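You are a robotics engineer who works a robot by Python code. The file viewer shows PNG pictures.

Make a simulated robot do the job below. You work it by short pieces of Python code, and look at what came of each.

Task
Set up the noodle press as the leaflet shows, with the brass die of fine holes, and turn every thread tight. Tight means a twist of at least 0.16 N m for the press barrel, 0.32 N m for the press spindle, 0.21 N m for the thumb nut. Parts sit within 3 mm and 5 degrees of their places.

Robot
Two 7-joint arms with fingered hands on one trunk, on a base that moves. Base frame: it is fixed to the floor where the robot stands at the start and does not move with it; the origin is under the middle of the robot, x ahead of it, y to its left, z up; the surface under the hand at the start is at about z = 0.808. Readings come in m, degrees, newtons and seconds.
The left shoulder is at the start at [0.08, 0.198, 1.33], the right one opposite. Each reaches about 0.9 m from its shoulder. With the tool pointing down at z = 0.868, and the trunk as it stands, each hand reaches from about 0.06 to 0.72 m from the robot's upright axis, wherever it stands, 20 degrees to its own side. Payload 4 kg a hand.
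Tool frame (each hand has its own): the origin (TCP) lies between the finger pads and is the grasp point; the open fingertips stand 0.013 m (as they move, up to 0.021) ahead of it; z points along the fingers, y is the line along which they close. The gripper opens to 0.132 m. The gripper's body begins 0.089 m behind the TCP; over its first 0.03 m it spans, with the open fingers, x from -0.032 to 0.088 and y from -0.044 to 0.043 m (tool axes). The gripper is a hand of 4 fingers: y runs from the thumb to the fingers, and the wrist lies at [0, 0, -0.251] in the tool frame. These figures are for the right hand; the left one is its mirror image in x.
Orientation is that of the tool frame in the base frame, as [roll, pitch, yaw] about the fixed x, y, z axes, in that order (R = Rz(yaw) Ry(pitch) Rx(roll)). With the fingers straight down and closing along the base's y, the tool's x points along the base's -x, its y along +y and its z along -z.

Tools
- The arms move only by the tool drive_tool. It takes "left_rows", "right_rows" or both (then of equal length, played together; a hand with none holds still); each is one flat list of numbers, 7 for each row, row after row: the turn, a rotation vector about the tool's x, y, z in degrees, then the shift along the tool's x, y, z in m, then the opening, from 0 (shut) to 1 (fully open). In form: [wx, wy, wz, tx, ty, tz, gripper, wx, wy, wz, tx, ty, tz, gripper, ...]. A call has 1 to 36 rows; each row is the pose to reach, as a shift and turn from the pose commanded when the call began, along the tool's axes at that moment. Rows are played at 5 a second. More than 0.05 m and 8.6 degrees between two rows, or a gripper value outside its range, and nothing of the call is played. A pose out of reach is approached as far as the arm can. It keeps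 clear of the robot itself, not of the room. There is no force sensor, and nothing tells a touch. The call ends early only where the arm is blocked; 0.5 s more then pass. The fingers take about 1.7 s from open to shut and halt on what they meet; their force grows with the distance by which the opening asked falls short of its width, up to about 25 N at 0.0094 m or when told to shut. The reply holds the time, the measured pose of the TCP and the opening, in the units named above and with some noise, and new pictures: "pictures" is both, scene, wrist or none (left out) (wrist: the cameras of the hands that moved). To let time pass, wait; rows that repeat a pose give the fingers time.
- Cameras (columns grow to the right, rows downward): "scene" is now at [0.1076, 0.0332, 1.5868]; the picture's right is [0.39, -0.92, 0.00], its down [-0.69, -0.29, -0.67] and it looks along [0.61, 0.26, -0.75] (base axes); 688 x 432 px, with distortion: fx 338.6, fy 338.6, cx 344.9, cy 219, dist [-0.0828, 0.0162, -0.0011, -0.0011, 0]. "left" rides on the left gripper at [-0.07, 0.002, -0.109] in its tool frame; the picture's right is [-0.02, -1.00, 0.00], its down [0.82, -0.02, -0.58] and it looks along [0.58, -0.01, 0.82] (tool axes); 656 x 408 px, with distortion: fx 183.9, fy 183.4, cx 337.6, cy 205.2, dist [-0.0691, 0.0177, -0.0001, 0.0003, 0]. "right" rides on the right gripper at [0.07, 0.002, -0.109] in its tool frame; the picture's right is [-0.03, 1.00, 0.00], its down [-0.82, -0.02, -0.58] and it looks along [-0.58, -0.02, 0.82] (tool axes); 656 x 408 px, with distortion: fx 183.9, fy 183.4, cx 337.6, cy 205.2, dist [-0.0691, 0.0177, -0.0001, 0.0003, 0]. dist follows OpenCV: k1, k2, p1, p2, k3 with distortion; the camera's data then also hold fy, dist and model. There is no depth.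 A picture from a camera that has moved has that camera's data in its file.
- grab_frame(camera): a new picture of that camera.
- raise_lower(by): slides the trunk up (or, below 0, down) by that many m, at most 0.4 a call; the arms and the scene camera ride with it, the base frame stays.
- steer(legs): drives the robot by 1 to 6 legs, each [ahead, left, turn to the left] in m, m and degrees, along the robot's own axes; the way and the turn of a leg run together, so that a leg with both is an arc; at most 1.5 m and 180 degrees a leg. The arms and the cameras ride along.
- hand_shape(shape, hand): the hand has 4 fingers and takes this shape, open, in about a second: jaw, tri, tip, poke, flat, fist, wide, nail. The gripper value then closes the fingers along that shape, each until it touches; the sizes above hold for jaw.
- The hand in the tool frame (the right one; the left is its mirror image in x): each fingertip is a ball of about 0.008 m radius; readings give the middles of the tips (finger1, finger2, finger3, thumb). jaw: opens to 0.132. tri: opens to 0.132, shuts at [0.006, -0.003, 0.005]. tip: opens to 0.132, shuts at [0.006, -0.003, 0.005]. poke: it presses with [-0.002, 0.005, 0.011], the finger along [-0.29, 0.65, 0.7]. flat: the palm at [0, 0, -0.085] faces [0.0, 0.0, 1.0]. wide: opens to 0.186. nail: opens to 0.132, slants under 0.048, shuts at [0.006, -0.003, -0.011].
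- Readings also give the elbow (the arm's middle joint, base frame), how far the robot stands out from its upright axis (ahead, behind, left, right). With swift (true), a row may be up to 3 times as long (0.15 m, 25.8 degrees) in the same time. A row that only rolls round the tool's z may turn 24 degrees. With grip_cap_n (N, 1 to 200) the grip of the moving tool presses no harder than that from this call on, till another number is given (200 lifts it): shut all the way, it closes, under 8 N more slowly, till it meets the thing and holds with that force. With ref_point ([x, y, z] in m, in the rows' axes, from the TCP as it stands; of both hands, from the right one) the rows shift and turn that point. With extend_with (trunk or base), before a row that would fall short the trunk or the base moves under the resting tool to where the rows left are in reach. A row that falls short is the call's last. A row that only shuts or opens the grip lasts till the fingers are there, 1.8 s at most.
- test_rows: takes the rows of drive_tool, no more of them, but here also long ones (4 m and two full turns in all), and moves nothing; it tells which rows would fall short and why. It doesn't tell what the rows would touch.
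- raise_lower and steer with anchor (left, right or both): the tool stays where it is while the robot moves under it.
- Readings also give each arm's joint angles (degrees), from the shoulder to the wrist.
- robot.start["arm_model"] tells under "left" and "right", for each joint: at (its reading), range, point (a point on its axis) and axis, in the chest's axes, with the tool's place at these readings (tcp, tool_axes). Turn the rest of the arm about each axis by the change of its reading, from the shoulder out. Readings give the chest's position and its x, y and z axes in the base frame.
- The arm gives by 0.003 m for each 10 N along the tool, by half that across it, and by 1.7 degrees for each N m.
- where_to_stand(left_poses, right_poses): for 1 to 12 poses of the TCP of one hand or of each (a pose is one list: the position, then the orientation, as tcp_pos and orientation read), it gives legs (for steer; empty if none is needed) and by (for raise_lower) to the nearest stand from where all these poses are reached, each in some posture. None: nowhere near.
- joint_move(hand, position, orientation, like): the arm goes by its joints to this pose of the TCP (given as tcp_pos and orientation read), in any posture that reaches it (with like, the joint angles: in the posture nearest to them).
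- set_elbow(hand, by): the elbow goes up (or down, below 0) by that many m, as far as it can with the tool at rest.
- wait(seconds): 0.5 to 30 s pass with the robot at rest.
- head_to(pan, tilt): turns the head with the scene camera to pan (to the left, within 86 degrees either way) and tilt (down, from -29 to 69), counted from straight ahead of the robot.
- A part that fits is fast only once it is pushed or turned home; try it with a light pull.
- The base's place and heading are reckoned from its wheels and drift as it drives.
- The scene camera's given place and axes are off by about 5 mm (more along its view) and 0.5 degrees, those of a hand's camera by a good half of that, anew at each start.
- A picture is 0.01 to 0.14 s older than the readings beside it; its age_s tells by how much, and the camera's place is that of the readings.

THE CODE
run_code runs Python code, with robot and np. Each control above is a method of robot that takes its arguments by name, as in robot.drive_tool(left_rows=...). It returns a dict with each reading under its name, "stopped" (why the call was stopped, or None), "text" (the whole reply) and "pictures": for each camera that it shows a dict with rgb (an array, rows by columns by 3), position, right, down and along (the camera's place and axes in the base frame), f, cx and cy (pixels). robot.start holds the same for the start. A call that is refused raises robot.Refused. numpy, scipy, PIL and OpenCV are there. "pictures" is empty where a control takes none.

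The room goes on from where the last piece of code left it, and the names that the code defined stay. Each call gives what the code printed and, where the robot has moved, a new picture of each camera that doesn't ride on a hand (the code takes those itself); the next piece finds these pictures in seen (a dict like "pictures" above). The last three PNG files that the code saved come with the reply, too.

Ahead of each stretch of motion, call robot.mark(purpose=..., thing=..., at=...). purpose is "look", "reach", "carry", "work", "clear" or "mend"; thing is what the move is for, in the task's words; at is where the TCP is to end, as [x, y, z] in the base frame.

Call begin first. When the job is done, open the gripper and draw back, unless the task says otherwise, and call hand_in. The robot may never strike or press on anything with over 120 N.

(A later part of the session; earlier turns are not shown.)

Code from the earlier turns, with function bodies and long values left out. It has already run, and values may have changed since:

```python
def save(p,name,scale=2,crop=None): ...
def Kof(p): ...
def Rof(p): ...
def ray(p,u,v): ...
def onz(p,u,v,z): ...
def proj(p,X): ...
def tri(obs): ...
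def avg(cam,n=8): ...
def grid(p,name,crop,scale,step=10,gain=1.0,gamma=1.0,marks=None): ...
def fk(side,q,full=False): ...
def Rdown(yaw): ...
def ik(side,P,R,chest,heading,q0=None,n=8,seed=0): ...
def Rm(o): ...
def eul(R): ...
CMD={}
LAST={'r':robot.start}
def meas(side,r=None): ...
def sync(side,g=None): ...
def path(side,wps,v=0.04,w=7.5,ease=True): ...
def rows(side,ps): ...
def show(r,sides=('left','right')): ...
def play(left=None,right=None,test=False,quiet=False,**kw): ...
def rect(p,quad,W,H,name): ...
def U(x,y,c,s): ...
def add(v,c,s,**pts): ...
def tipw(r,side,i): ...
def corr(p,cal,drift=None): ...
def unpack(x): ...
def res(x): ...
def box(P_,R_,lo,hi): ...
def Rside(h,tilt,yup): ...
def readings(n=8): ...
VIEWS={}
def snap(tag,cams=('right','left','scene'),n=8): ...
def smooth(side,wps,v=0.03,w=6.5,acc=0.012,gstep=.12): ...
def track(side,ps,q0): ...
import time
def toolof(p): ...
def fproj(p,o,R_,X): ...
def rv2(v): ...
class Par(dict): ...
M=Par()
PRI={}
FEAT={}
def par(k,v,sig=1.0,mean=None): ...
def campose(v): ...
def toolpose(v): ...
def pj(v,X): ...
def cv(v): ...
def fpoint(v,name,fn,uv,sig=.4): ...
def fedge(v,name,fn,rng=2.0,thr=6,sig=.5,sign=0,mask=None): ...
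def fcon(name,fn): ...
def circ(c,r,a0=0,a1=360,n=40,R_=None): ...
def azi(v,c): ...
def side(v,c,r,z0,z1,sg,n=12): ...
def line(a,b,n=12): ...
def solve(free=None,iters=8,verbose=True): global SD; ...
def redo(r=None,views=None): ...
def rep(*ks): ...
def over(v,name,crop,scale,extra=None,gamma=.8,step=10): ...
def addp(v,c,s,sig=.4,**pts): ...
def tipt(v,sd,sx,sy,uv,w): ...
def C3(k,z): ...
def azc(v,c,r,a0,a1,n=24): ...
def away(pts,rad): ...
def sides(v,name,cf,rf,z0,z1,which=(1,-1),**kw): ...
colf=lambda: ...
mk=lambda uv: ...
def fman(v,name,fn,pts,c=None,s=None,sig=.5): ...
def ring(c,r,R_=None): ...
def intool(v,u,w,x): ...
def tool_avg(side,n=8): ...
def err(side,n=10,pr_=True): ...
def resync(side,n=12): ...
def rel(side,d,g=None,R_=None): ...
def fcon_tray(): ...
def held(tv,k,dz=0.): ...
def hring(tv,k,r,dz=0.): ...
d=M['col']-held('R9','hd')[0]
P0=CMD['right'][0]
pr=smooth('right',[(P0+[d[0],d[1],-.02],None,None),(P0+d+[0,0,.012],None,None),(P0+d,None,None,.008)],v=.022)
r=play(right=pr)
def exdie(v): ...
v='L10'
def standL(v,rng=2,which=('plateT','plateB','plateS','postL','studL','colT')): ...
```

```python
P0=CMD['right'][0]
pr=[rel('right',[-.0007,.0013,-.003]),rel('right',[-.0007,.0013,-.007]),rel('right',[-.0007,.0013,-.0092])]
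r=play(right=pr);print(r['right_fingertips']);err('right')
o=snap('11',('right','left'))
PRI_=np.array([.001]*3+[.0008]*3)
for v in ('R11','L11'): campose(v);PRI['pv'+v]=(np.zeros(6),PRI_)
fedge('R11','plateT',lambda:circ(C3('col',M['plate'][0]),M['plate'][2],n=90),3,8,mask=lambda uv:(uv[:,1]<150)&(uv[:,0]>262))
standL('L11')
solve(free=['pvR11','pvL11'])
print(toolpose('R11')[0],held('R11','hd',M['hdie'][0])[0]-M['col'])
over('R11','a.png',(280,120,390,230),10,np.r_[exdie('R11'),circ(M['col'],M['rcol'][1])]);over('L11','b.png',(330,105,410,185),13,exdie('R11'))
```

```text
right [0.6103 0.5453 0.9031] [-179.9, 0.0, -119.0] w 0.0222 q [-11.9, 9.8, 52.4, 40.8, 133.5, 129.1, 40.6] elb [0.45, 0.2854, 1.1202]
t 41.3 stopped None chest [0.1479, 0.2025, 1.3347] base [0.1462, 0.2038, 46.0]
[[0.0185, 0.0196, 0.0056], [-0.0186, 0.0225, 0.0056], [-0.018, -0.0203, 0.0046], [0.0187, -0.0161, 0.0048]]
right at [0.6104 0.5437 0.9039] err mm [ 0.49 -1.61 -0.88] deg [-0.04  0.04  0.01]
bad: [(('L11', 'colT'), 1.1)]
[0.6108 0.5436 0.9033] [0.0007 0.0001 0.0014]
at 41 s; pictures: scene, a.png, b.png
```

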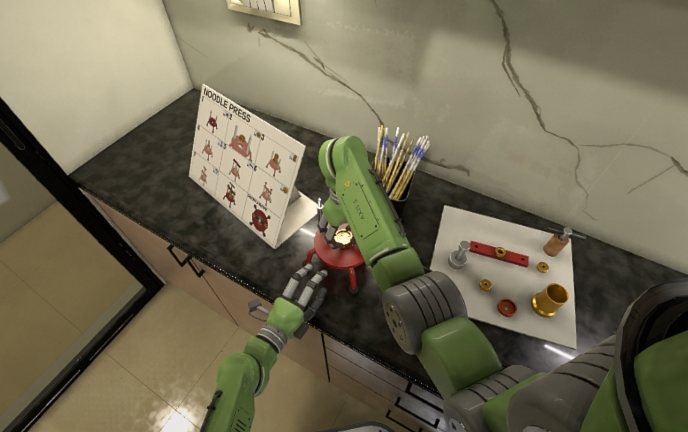

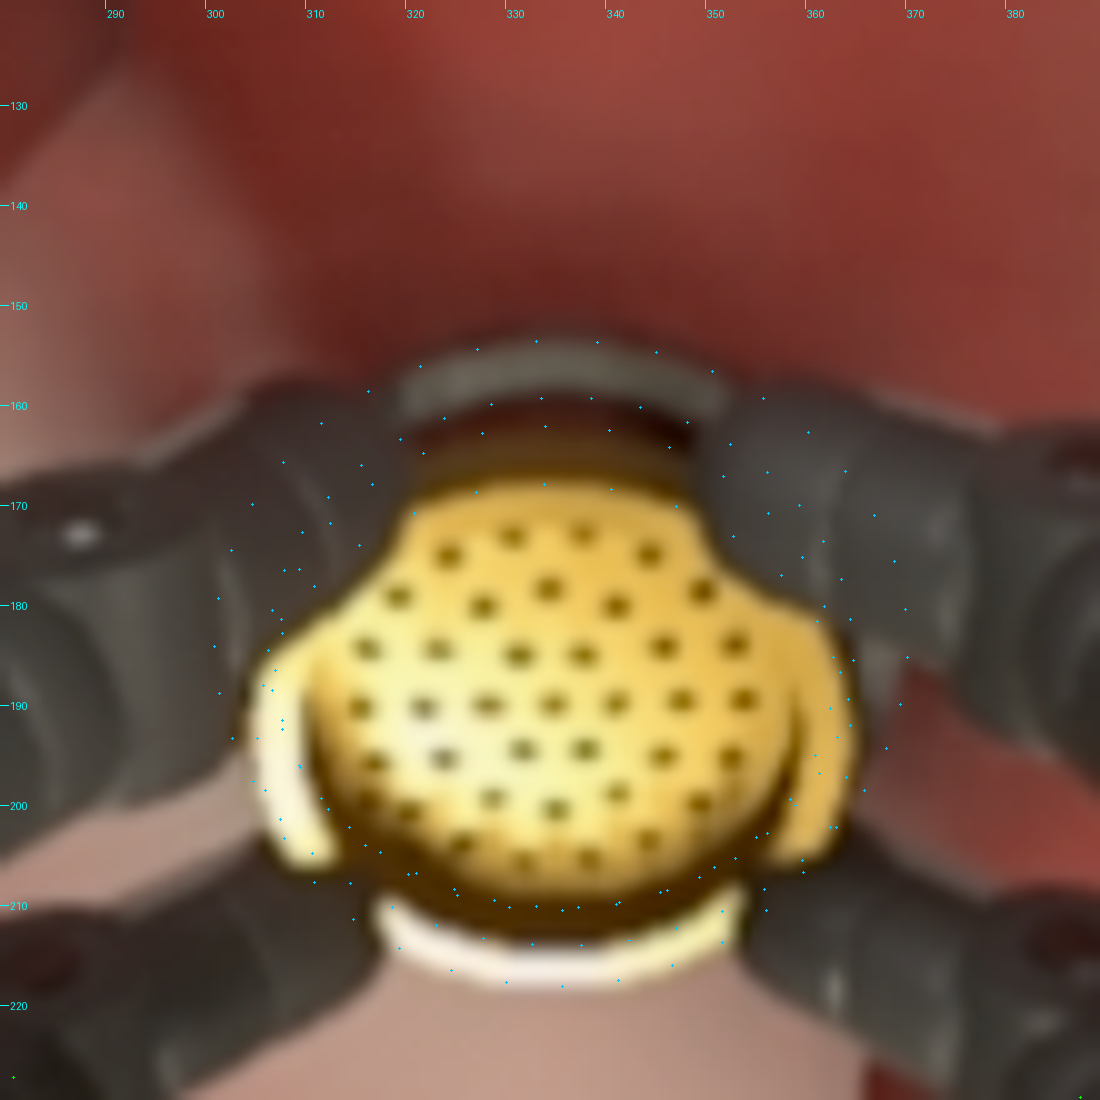

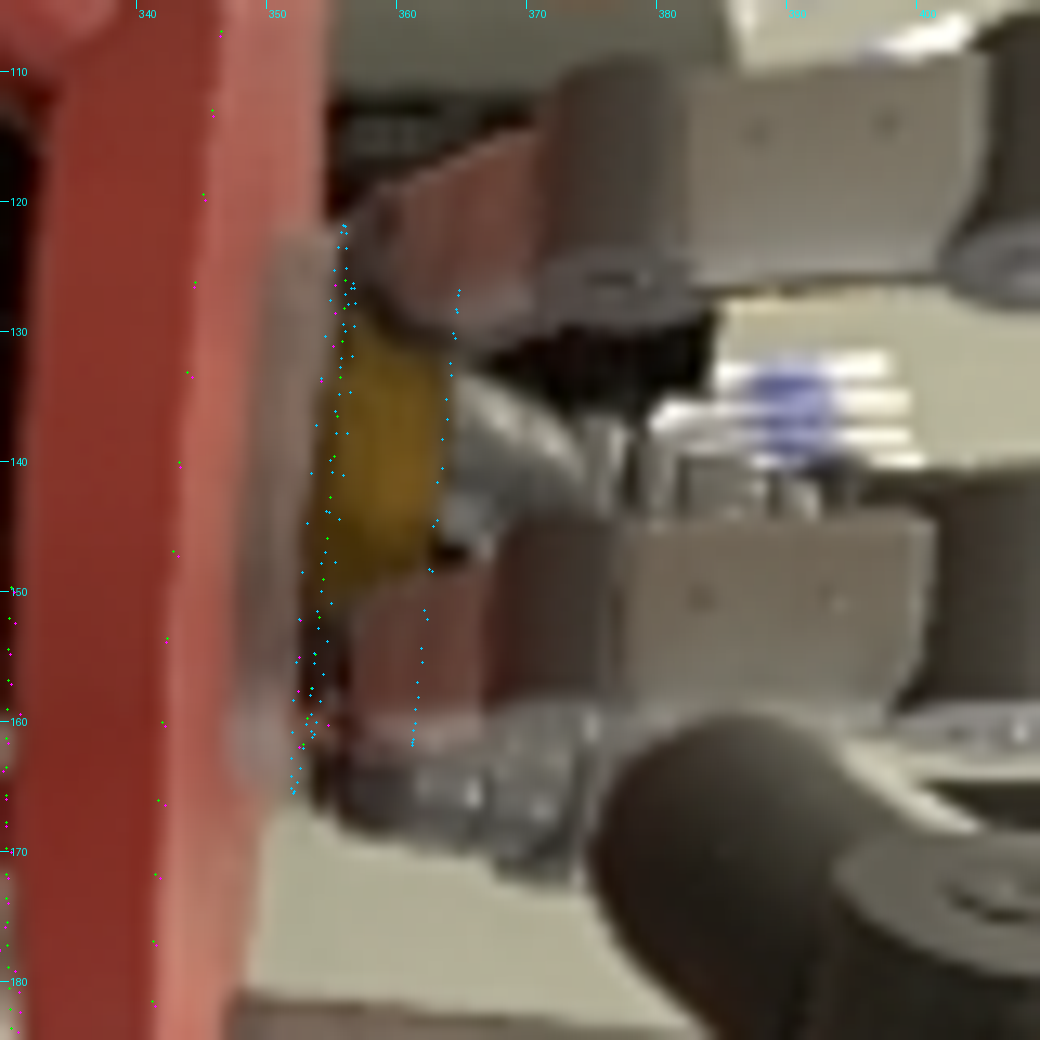

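```python
a=rel('right',[-.0005,-.0001,-.0008])
r=play(right=[a,(a[0],a[1],.27)]);print(r['right_fingertips']);err('right')
time.sleep(.3)
o=snap('12',('right','left'),4)
grid(VIEWS['R12'],'a.png',(280,120,390,230),10,gamma=.8);grid(VIEWS['L12'],'b.png',(330,105,410,185),13,gamma=.8)
```

```text
right [0.6103 0.5453 0.903 ] [-179.9, -0.1, -119.1] w 0.0375 q [-11.9, 9.8, 52.1, 40.8, 133.7, 128.8, 40.8] elb [0.45, 0.2854, 1.1202]
t 43.0 stopped None chest [0.1478, 0.2025, 1.3347] base [0.1462, 0.2038, 46.0]
[[0.0178, 0.0265, 0.0051], [-0.0186, 0.0271, 0.0049], [-0.0186, -0.0257, 0.0045], [0.0182, -0.0264, 0.0053]]
right at [0.6099 0.5452 0.9026] err mm [ 0.48 -0.04 -1.42] deg [-0.09  0.01 -0.03]
at 43 s; pictures: scene, a.png, b.png
```

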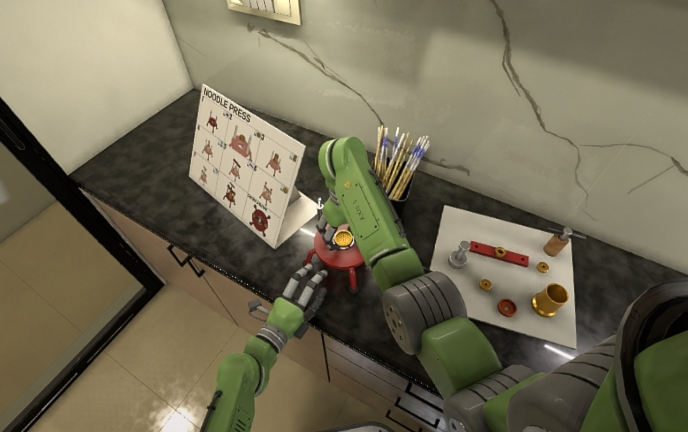

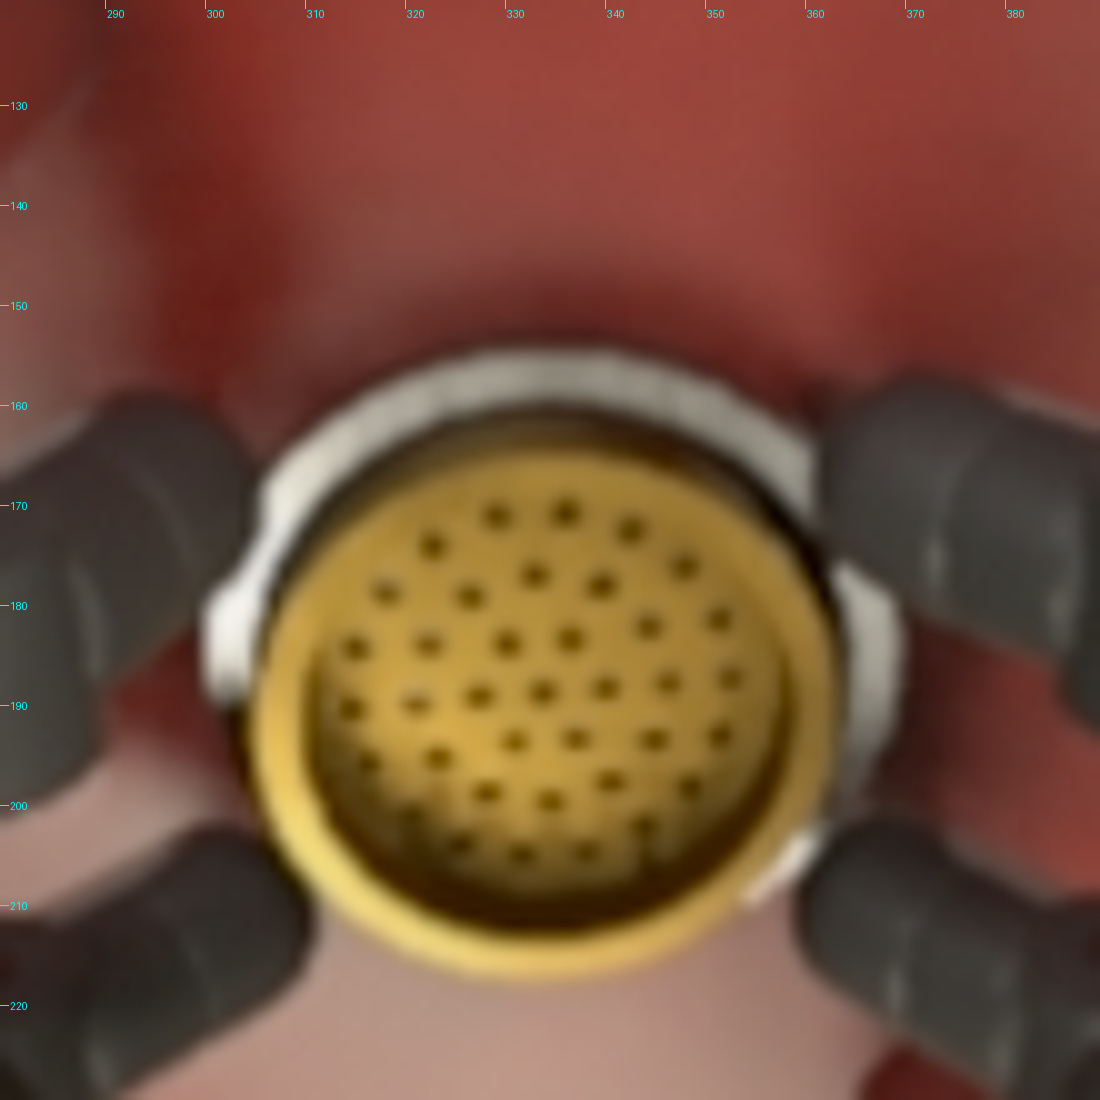

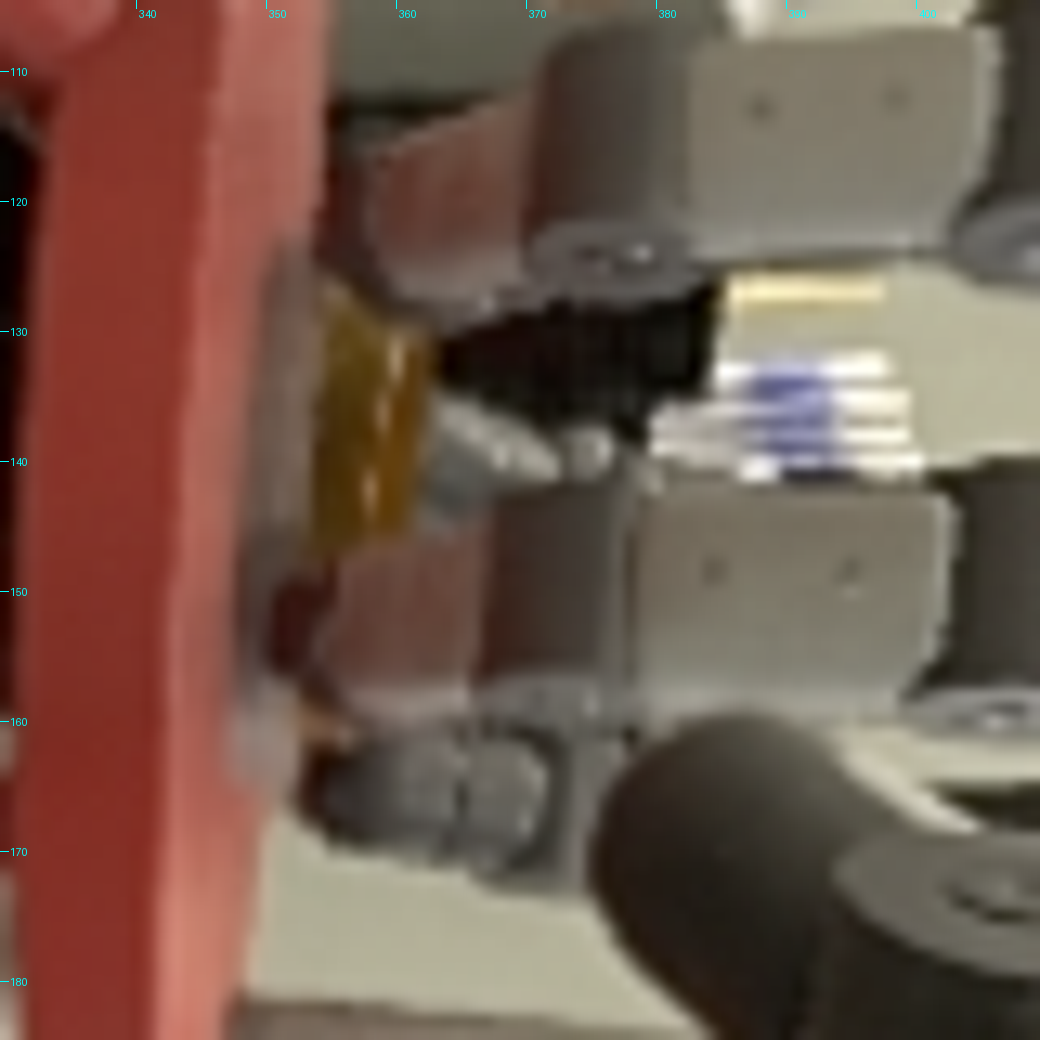

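```python
for v in ('R12','L12'): campose(v);PRI['pv'+v]=(np.zeros(6),PRI_)
fedge('R12','plateT',lambda:circ(C3('col',M['plate'][0]),M['plate'][2],n=90),3,8,mask=lambda uv:(uv[:,1]<150)&(uv[:,0]>262))
standL('L12',which=('plateT','plateB','plateS','postL','studL'))
fman('R12','colO',lambda:ring(M['col'],M['rcol'][0]),[(560,345),(440,362),(330,420),(265,490),(203,640),(680,362),(790,425),(903,640),(885,750)],(280,120),10)
fman('R12','colI',lambda:ring(M['col'],M['rcol'][1]),[(560,400),(440,422),(330,490),(265,600),(680,420),(780,480),(848,650)],(280,120),10)
par('d12',M['col']+[0,0,.008],.01);par('t12',[0,0],.3)
def dring(k,t,r,dz=0):
    R_=rv2(np.r_[M[t],0]);return ring(M[k]+R_@[0,0,dz],r,R_)
fman('R12','dT',lambda:dring('d12','t12',M['rdie'][0]),[(560,450),(450,466),(350,520),(275,610),(250,720),(275,835),(350,922),(450,972),(540,983),(650,965),(740,915),(815,820),(840,710),(820,600),(760,520),(660,465)],(280,120),10)
fman('L12','dT',lambda:dring('d12','t12',M['rdie'][0]),[(397,350),(384,420),(372,490),(435,370),(425,450),(415,520)],(330,105),13)
solve(free=['pvR12','pvL12','d12','t12','rcol']);rep('d12','t12','rcol')
R_=rv2(np.r_[M['t12'],0]);print('top-col',M['d12']-M['col'],'bottom-col',M['d12']+R_@[0,0,-M['hdie'][0]]-M['col'],'tilt',np.degrees(np.linalg.norm(M['t12'])),'high side az',np.degrees(np.arctan2(-R_[1,2],-R_[0,2])))
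over('R12','a.png',(280,120,390,230),10,dring('d12','t12',M['rdie'][0],-M['hdie'][0])[::3]);over('L12','b.png',(330,105,410,185),13)
```

```text
bad: [(('L11', 'colT'), 1.1)]
d12 [0.6102 0.5451 0.8976] +- [0.29 0.28 0.38]
t12 [ 0.0867 -0.1232] +- [25.73 13.61]
rcol [0.0272 0.0231] +- [0.09 0.12]
top-col [0.0006 0.0002 0.007 ] bottom-col [ 0.0018  0.0011 -0.003 ] tilt 8.632088829667895 high side az 35.138863016521945
at 43 s; pictures: a.png, b.png
```

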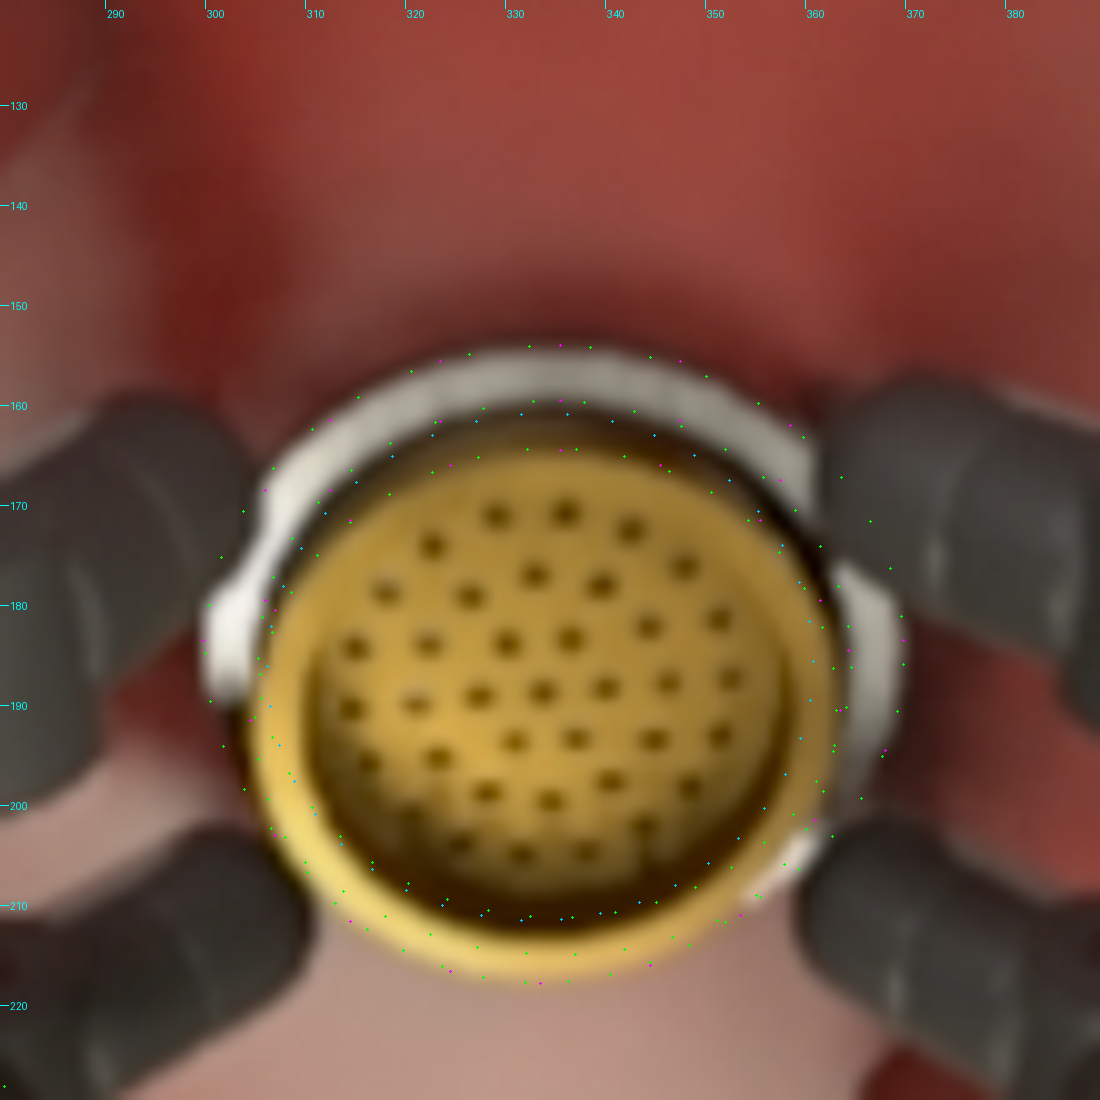

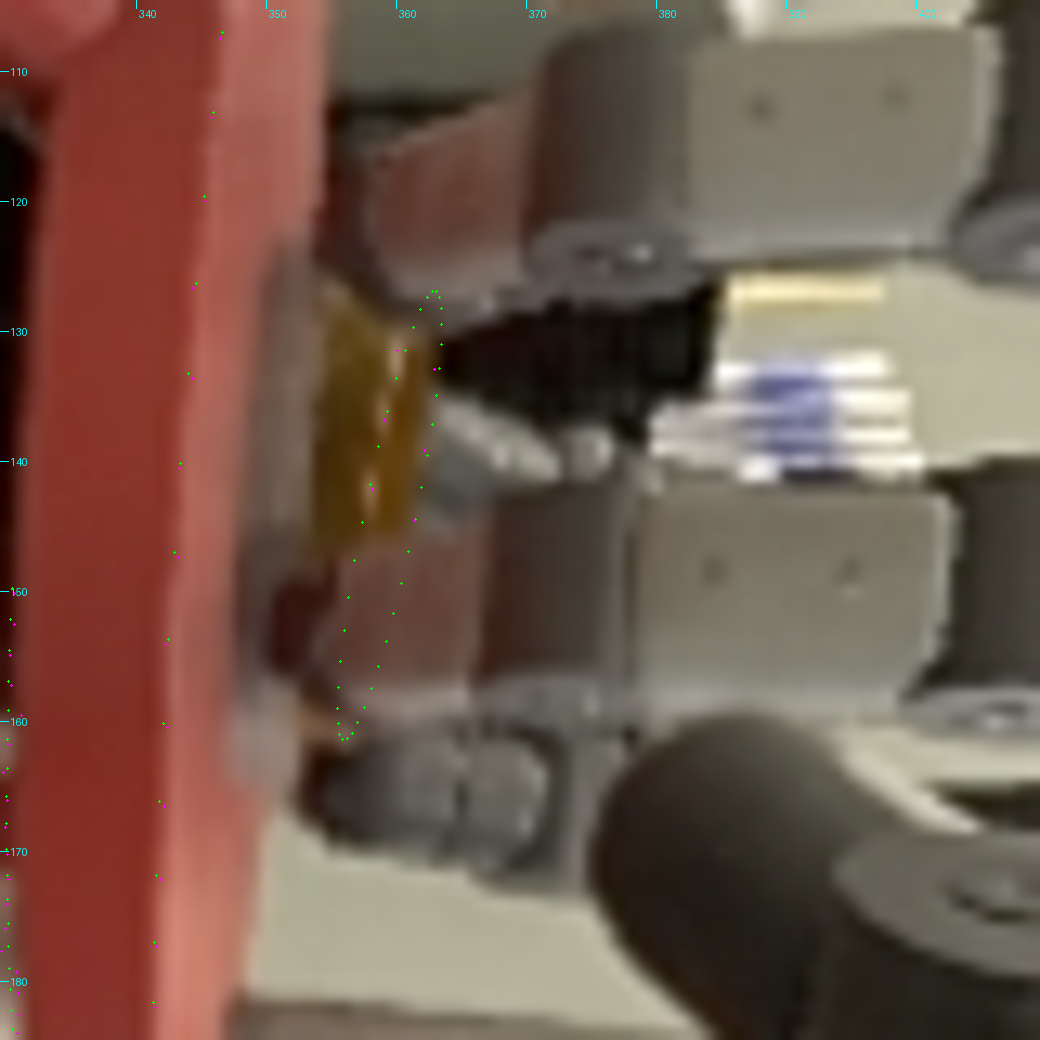

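```python
P_,R_=toolpose('R12');dc=M['d12']+rv2(np.r_[M['t12'],0])@[0,0,-.003]
for t in LAST['r']['right_fingertips']:
    w=P_+R_@np.array(t);d=w-dc;print(w,np.linalg.norm(d[:2])-.0218-.008,np.degrees(np.arctan2(d[1],d[0])))
u=np.array([np.cos(np.radians(203)),np.sin(np.radians(203)),0])
robot.mark(purpose='mend',thing='brass die of fine holes, caught on the collar rim',at=list(P_+u*.004))
pr=[rel('right',[0,0,.0015]+u*.001),rel('right',[0,0,.0017]+u*.0028),rel('right',[0,0,.0017]+u*.0042),rel('right',[0,0,.0017]+u*.0042),rel('right',[0,0,.002]+u*.001)]
r=play(right=pr);print(r['right_fingertips']);err('right')
o=snap('13',('right','left'),4)
grid(VIEWS['R13'],'a.png',(280,120,390,230),10,gamma=.8);grid(VIEWS['L13'],'b.png',(330,105,410,185),13,gamma=.8)
```

```text
[0.5786 0.5413 0.8968] 0.0023889360600294687 -172.73758955354774
[0.5958 0.5734 0.8969] 0.0019051187026317279 117.79802526112385
[0.6419 0.5478 0.8974] 0.0016691641507521754 4.4046455003201395
[0.6247 0.5153 0.8966] 0.0034474316194631413 -64.8601083937824
right [0.6084 0.5435 0.9038] [-179.9, 0.0, -119.1] w 0.0368 q [-12.0, 9.1, 52.9, 41.2, 133.2, 129.5, 40.4] elb [0.4465, 0.2846, 1.1214]
t 44.5 stopped None chest [0.1479, 0.2026, 1.3347] base [0.1462, 0.2038, 46.0]
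[[0.0182, 0.0266, 0.0052], [-0.0184, 0.026, 0.0044], [-0.0186, -0.0257, 0.0045], [0.0182, -0.0264, 0.0053]]
right at [0.6086 0.5441 0.9043] err mm [ 0.06 -0.66 -1.68] deg [-0.06  0.02 -0.  ]
at 45 s; pictures: scene, a.png, b.png
```

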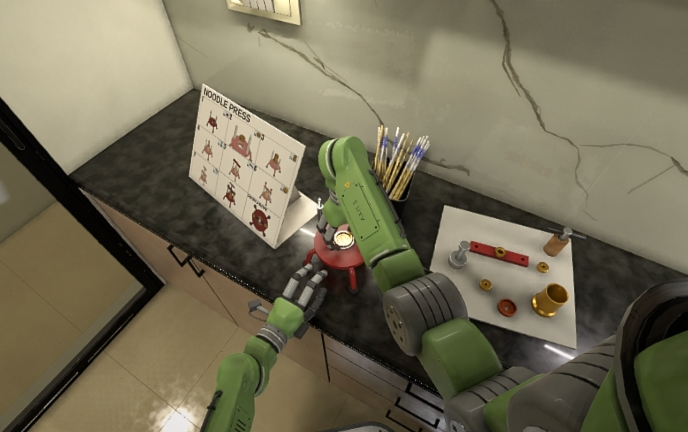

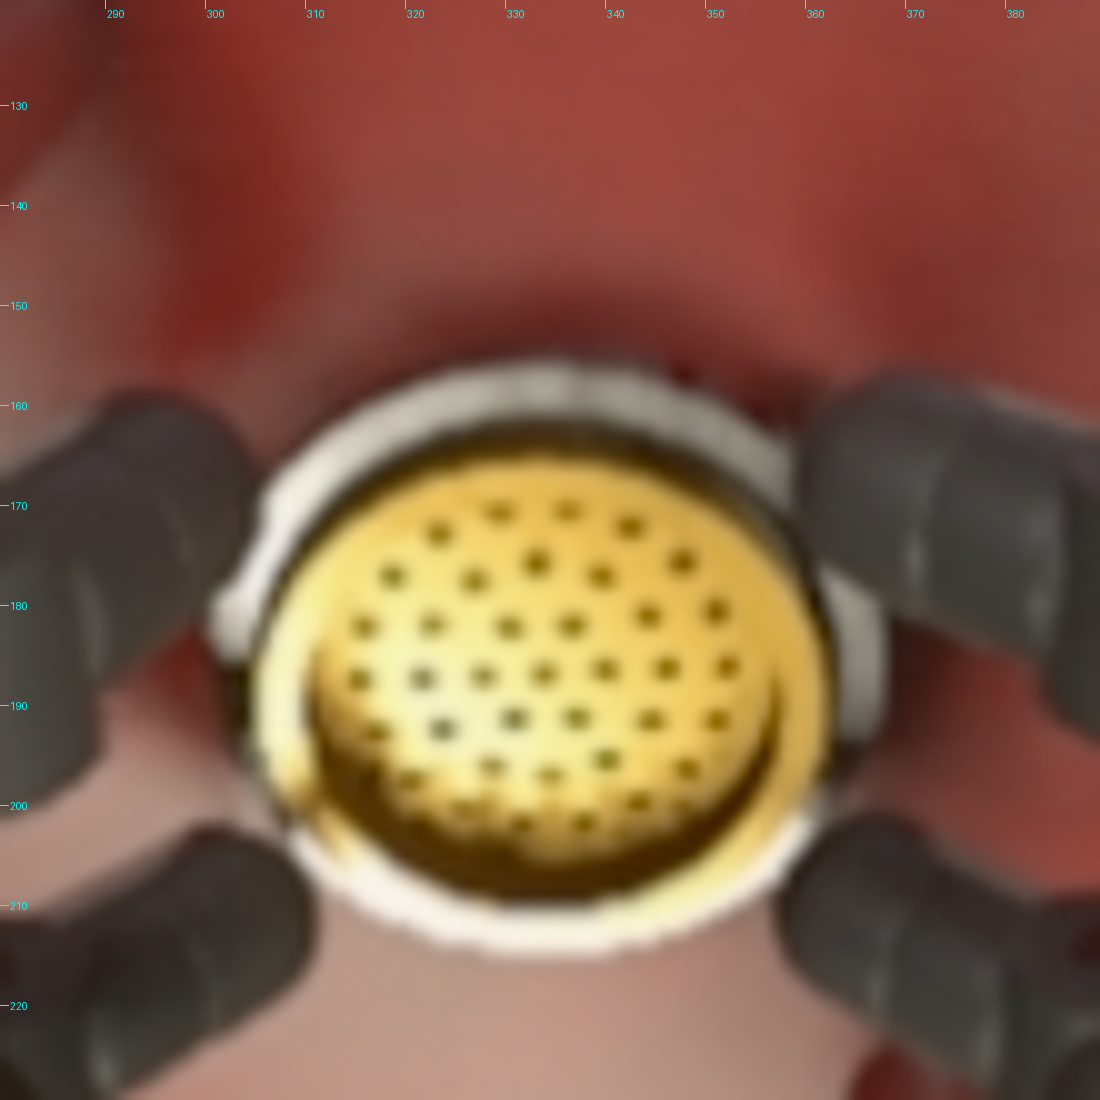

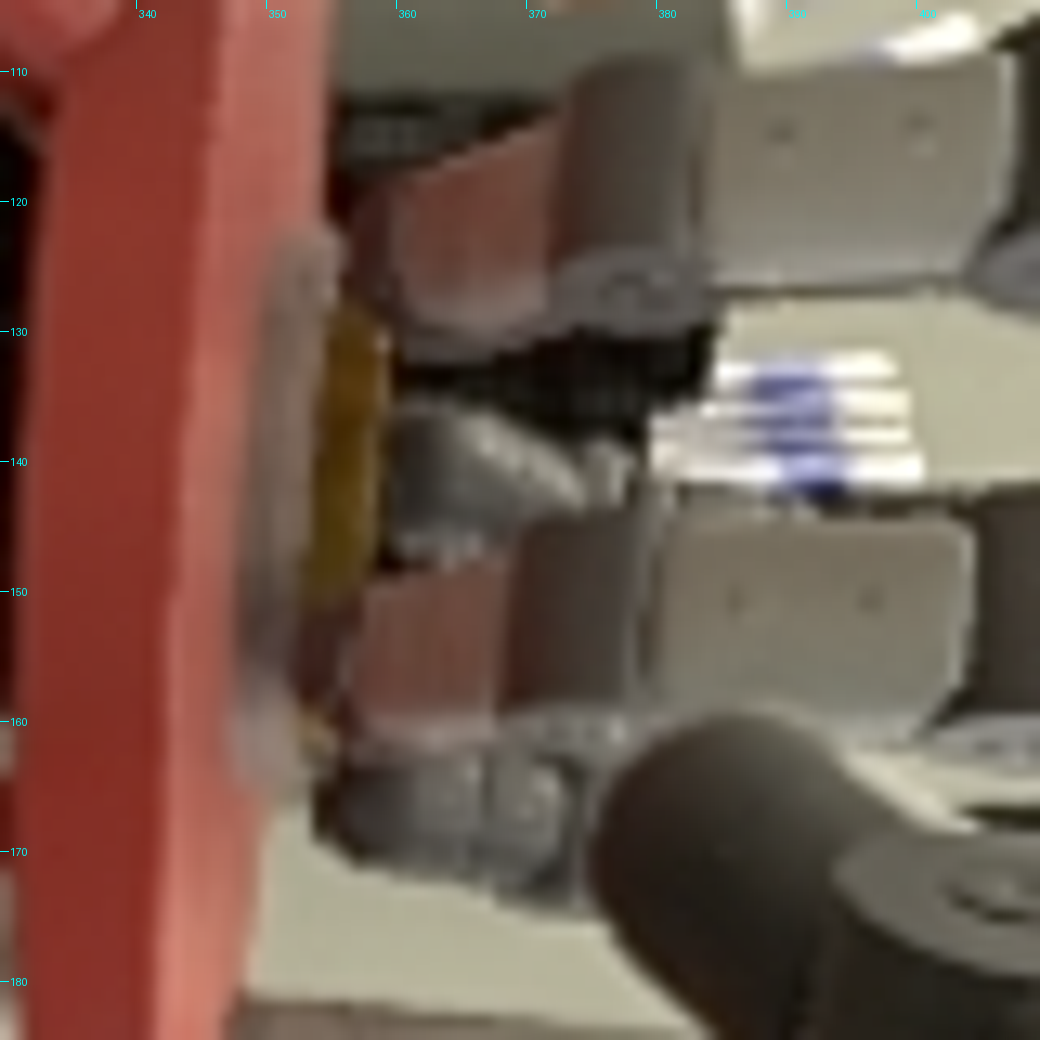

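```python
def newv(*vs):
    for v in vs:
        campose(v)
        if VIEWS[v]['cam']!='scene': PRI['pv'+v]=(np.zeros(6),PRI_)
newv('R13','L13')
fedge('R13','plateT',lambda:circ(C3('col',M['plate'][0]),M['plate'][2],n=90),3,8,mask=lambda uv:(uv[:,1]<150)&(uv[:,0]>262))
standL('L13',which=('plateT','plateB','plateS','postL','studL'))
fman('R13','colO',lambda:ring(M['col'],M['rcol'][0]),[(550,360),(440,378),(330,432),(265,505),(208,630),(680,385),(775,440),(888,640),(880,725)],(280,120),10)
fman('R13','colI',lambda:ring(M['col'],M['rcol'][1]),[(550,416),(440,438),(330,505),(260,620),(680,440),(770,505),(838,660)],(280,120),10)
par('d13',M['col']+[0,0,.004],.01);par('t13',[0,0],.3)
fman('R13','dT',lambda:dring('d13','t13',M['rdie'][0]),[(550,457),(450,472),(350,520),(275,610),(253,700),(275,790),(450,942),(540,956),(650,942),(740,890),(828,700),(805,590),(750,520),(660,472)],(280,120),10)
fman('L13','dT',lambda:dring('d13','t13',M['rdie'][0]),[(390,345),(385,420),(380,490),(374,545)],(330,105),13)
solve(free=['pvR13','pvL13','d13','t13']);rep('d13','t13')
print(M['d13']-M['col'],np.degrees(M['t13']))
```

```text
bad: []
d13 [0.6098 0.5449 0.8954] +- [0.3  0.32 0.49]
t13 [ 0.0588 -0.0297] +- [22.95 20.66]
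[ 0.0002 -0.      0.0048] [ 3.3677 -1.7039]
at 45 s; pictures: none, as the robot has not moved
```

```python
FEAT.pop(('R13','dT'));FEAT.pop(('L13','dT'));FEAT.pop(('L11','colT'))
par('offL',np.zeros(3),.003)
_campose=campose
def campose(v):
    o,R_=_campose(v)
    return (o+M['offL'] if VIEWS[v]['cam']=='left' else o),R_
_toolpose=toolpose
def toolpose(v):
    P_,R_=_toolpose(v)
    return (P_+M['offL'] if VIEWS[v]['cam']=='left' else P_),R_
for f in FEAT.values(): f.pop('dep',None)
t0=time.time();solve();print(time.time()-t0)
rep('offL','calleft','calright','col','plate','shL','shR','tipL','bar','rbar','A','pist','nut1','nut2','spin','boss','hL','hR')
print(toolpose('L13')[0],eul(toolpose('L13')[1]),CMD['left'][0],eul(CMD['left'][1]))
grid(VIEWS['S10'],'a.png',(415,195,590,350),7,marks=pj('S10',[M[k] for k in ('bar','pist','nut1','nut2','spin','boss','hL','hR')]))
```

```text
bad: [(('R3', 'steel'), 1.08), (('R6', 'spin'), 1.52), (('L6', 'shL'), 1.03), (('R6', 'dieT'), 1.03), (('R5', 'barT'), 0.78), (('L9', 'postR1'), 0.83)]
37.06752324104309
offL [-0.0024 -0.0024  0.0017] +- [1.24 0.89 0.83]
calleft [-0.0044  0.0038 -0.0011  0.0006  0.0012 -0.0017] +- [3.41 2.59 1.73 0.54 0.63 1.16]
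calright [-0.0029  0.0069  0.0018  0.0021  0.0011 -0.0051] +- [1.26 1.35 1.42 0.33 0.34 0.51]
col [0.609  0.545  0.8916] +- [0.47 0.48 0.64]
plate [0.8844 0.8729 0.0731] +- [0.66 0.68 0.19]
shL [0.6023 0.6069 0.9822] +- [0.6  0.57 0.84]
shR [0.6158 0.4838 0.9821] +- [0.5  0.45 0.84]
tipL [0.6023 0.607  1.0086] +- [0.63 0.6  0.86]
bar [0.7764 0.0583 0.8875] +- [0.59 0.45 0.91]
rbar [0.0262] +- [0.21]
A [0.6117 0.3115 0.8167] +- [0.45 0.48 0.44]
pist [0.7628 0.2914 0.9009] +- [1.   0.65 0.94]
nut1 [0.7385 0.2028 0.833 ] +- [0.54 0.47 0.75]
nut2 [0.8749 0.0948 0.833 ] +- [0.67 0.54 0.75]
spin [0.9504 0.089  0.9101] +- [1.08 0.69 0.78]
boss [0.8511 0.2074 0.8357] +- [0.47 0.4  0.71]
hL [0.8337 0.2669 0.8284] +- [0.47 0.42 0.63]
hR [0.8686 0.1479 0.8284] +- [0.54 0.43 0.64]
[0.4812 0.5321 0.8871] [-98.1595  -0.1295 -83.3482] [0.4829 0.5334 0.886 ] [-98.2587   0.0385 -83.4527]
at 45 s; pictures: a.png
```

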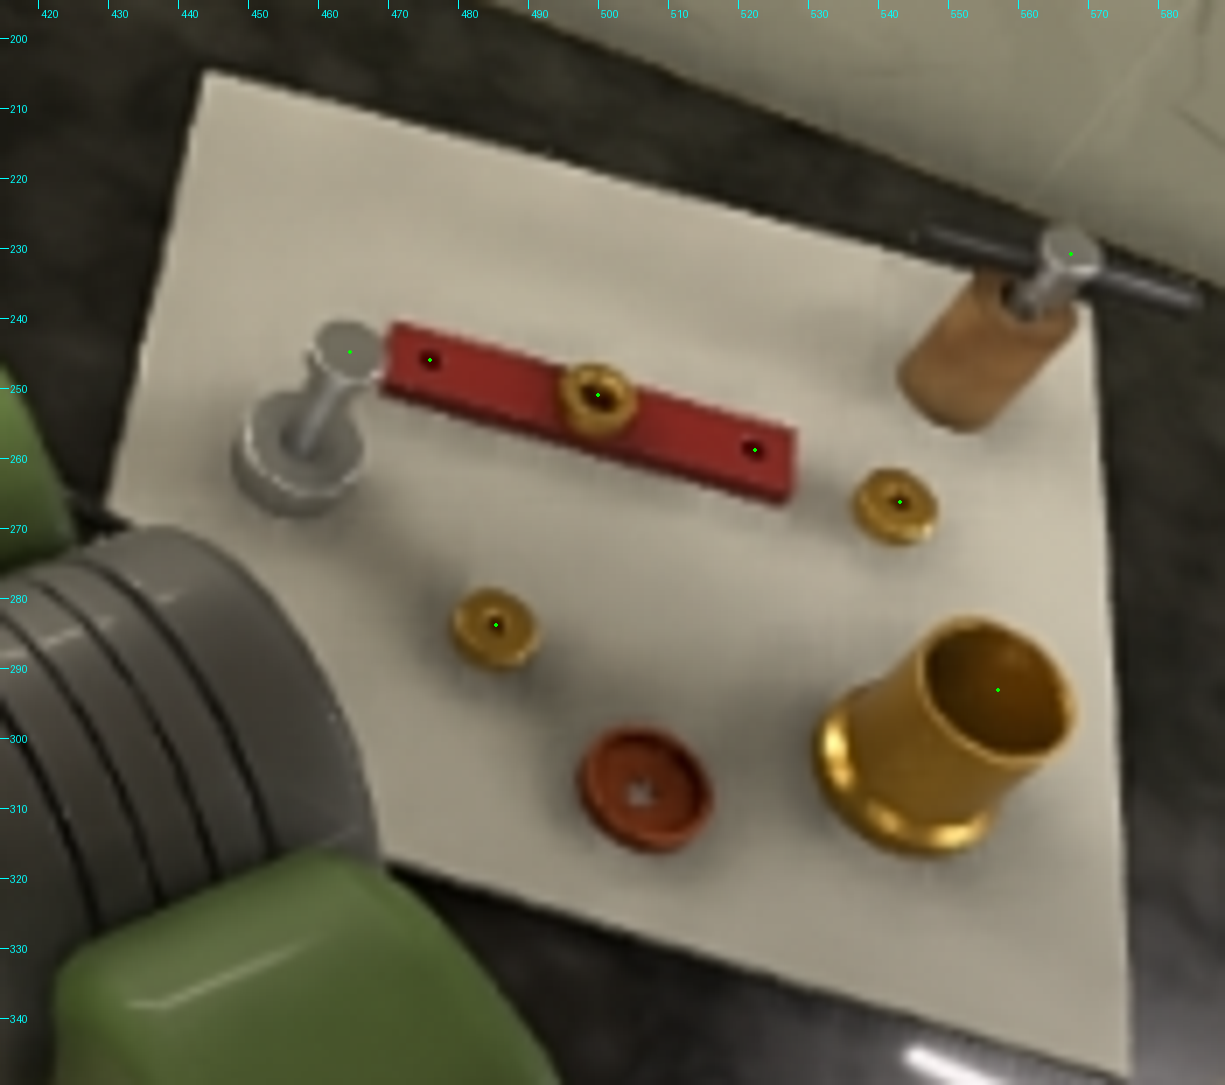

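```python
P0=CMD['right'][0];B=M['bar'].copy()
robot.mark(purpose='reach',thing='press barrel (right hand), rim of the press stand (left hand)',at=[B[0],B[1],0.882])
pr=smooth('right',[(P0+[0,0,.02],None,None,.015),((P0[0],P0[1],1.035),None,None),((0.65,0.47,1.05),None,None),((0.72,0.28,1.02),None,.5),((0.768,0.09,0.96),None,.5),((B[0],B[1],0.925),None,.5,.02)],v=.038)
dl=np.array([0.5424,0.5376,0.8793])-toolpose('L13')[0]
L0_=CMD['left']
pl=[tuple(L0_)]*5+smooth('left',[(L0_[0]+dl*[.5,.7,1],None,None),(L0_[0]+dl,None,None)],v=.01)
play(left=pl,right=pr,test=True)
r=play(left=pl,right=pr);err('right');err('left')
o=snap('14');newv('R14','L14')
over('R14','a.png',(230,90,450,260),5,np.r_[circ(M['bar'],M['rbar'][0]),M['nut2'][None]])
over('L14','b.png',(250,20,520,260),5,np.r_[circ(M['col'],.027),circ(C3('col',M['plate'][0]),M['plate'][2]),circ(C3('col',M['plate'][1]),M['plate'][2]),circ(M['shL'],.0073,n=10),M['tipL'][None]])
```

```text
every row is in reach
left fingertips at the last pose, as now bent (base frame): [[0.543, 0.555, 0.843], [0.547, 0.519, 0.843], [0.556, 0.52, 0.91], [0.552, 0.556, 0.91]]
right fingertips at the last pose, as now bent (base frame): [[0.746, 0.056, 0.92], [0.763, 0.087, 0.92], [0.809, 0.062, 0.92], [0.792, 0.03, 0.92]]
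left [0.545  0.537  0.8782] [-98.3, 0.0, -83.4] w 0.0526 q [-20.5, -31.9, 42.1, 65.0, 113.3, -22.7, 74.4] elb [0.0404, 0.3861, 1.0263]
right [0.7778 0.0565 0.9232] [180.0, 0.0, -119.1] w 0.0651 q [54.5, -10.9, 74.3, 44.0, 128.2, 137.0, -31.1] elb [0.4773, 0.0995, 1.1212]
t 49.2 stopped None chest [0.1475, 0.1989, 1.3266] base [0.1462, 0.2038, 46.0]
right at [0.7774 0.0568 0.9236] err mm [ 1.01 -1.5  -1.44] deg [ 0.01  0.09 -0.09]
left at [0.5449 0.5386 0.8782] err mm [ 0.78 -0.3   0.04] deg [-0.09  0.04  0.19]
at 49 s; pictures: scene, a.png, b.png
```

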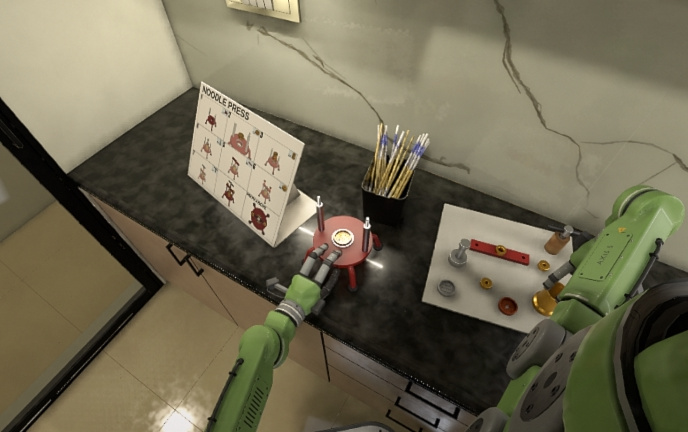

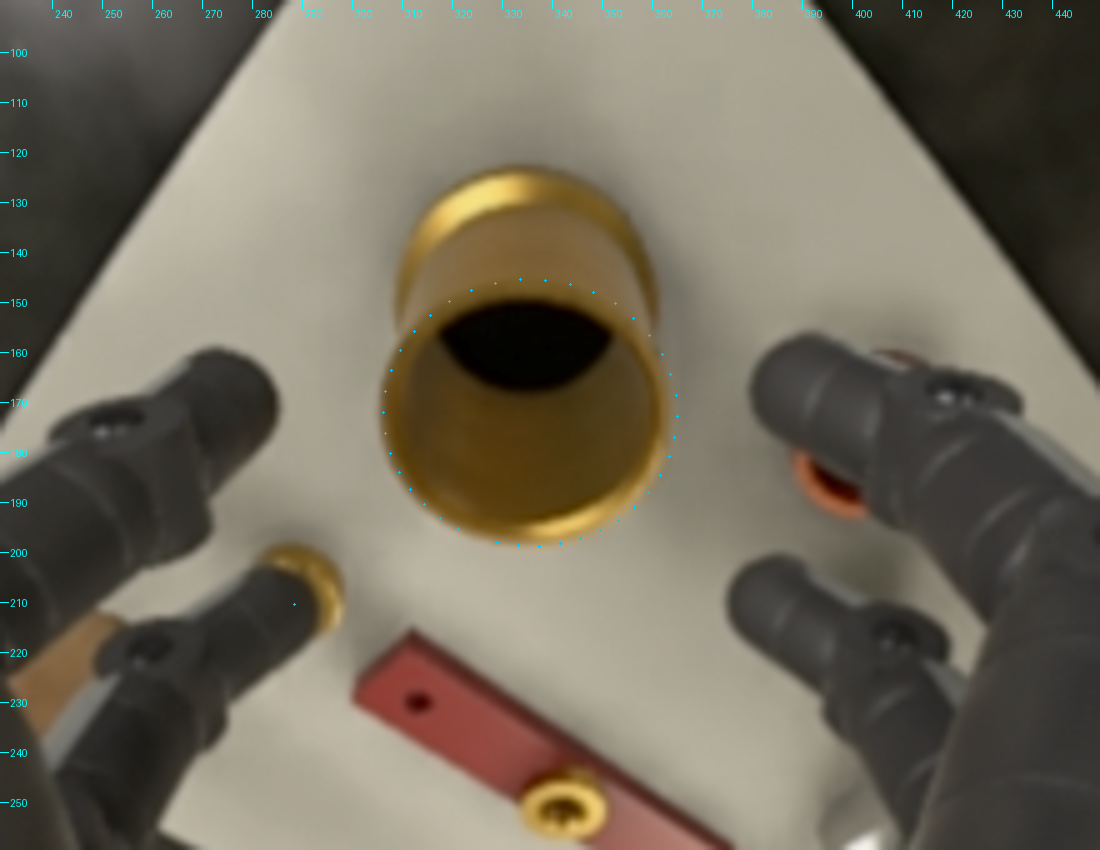

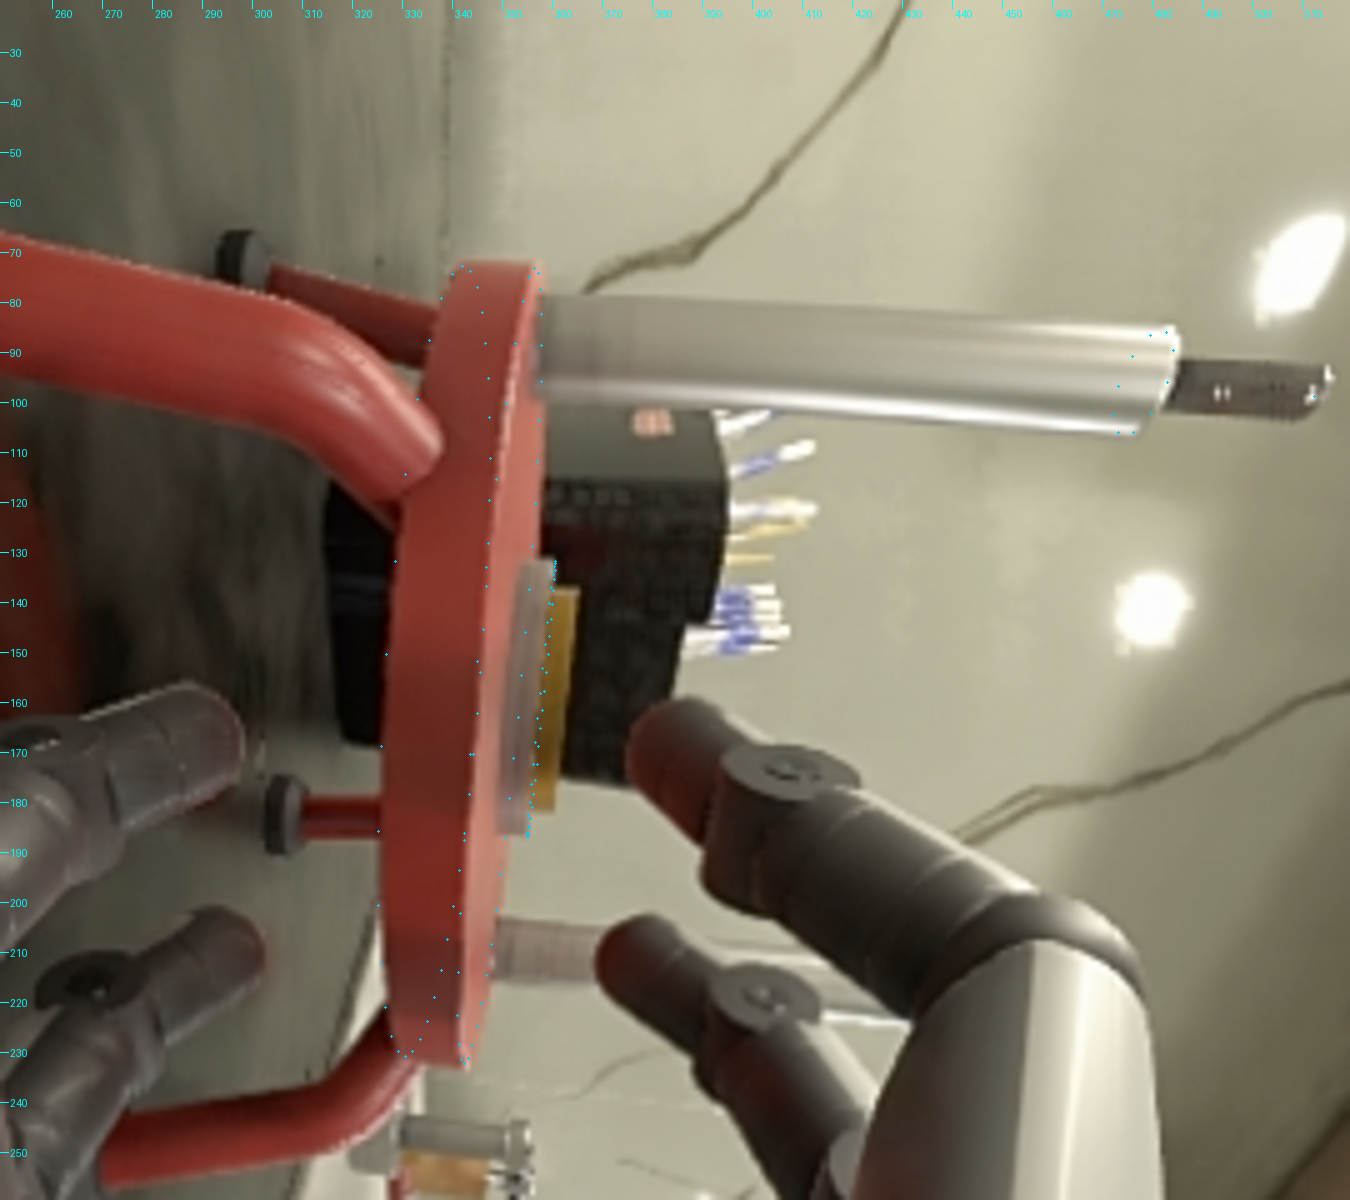

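```python
pr=smooth('right',[(CMD['right'][0]+[-.0004,.0012,-.0416],None,None)],v=.015)
pr+=[(pr[-1][0],pr[-1][1],0.)]
L0_=CMD['left'];pl=[tuple(L0_)]*(len(pr)-1)+[(L0_[0],L0_[1],0.)]
r=play(left=pl,right=pr,grip_cap_n=15);print(r['right_fingertips'],r['left_fingertips']);err('right');err('left')
o=snap('15');newv('R15','L15')
over('R15','a.png',(230,90,450,260),5,np.r_[circ(M['bar'],M['rbar'][0]),M['nut2'][None]])
def exstand(): return np.r_[circ(M['col'],.027),circ(C3('col',M['plate'][0]),M['plate'][2]),circ(C3('col',M['plate'][1]),M['plate'][2]),circ(M['shL'],.0073,n=10),M['tipL'][None],circ(M['shR'],.0073,n=10),M['tipR'][None]]
over('L15','b.png',(250,20,520,260),5,exstand())
```

```text
left [0.5461 0.5361 0.8788] [-98.2, 0.1, -83.3] w 0.008 q [-20.6, -31.8, 41.9, 65.2, 113.5, -22.6, 74.1] elb [0.0404, 0.3861, 1.0263]
right [0.7771 0.0598 0.8831] [180.0, -0.1, -119.1] w 0.0355 q [54.0, -10.2, 66.7, 46.8, 133.1, 129.8, -25.8] elb [0.4737, 0.1003, 1.0986]
t 53.5 stopped None chest [0.1492, 0.2008, 1.3276] base [0.1462, 0.2038, 46.0]
[[0.0179, 0.0263, 0.0052], [-0.0176, 0.026, 0.0045], [-0.0179, -0.0254, 0.0049], [0.0189, -0.0251, 0.0043]] [[-0.0175, 0.0107, 0.0047], [0.0181, 0.0109, 0.0056], [0.018, -0.0109, 0.005], [-0.0178, -0.012, 0.0048]]
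right at [0.7764 0.0599 0.8824] err mm [ 0.45  0.39 -0.97] deg [ 0.02  0.15 -0.13]
left at [0.5458 0.5376 0.8772] err mm [ 1.62 -1.22 -0.94] deg [-0.03 -0.01  0.12]
at 54 s; pictures: scene, a.png, b.png
```

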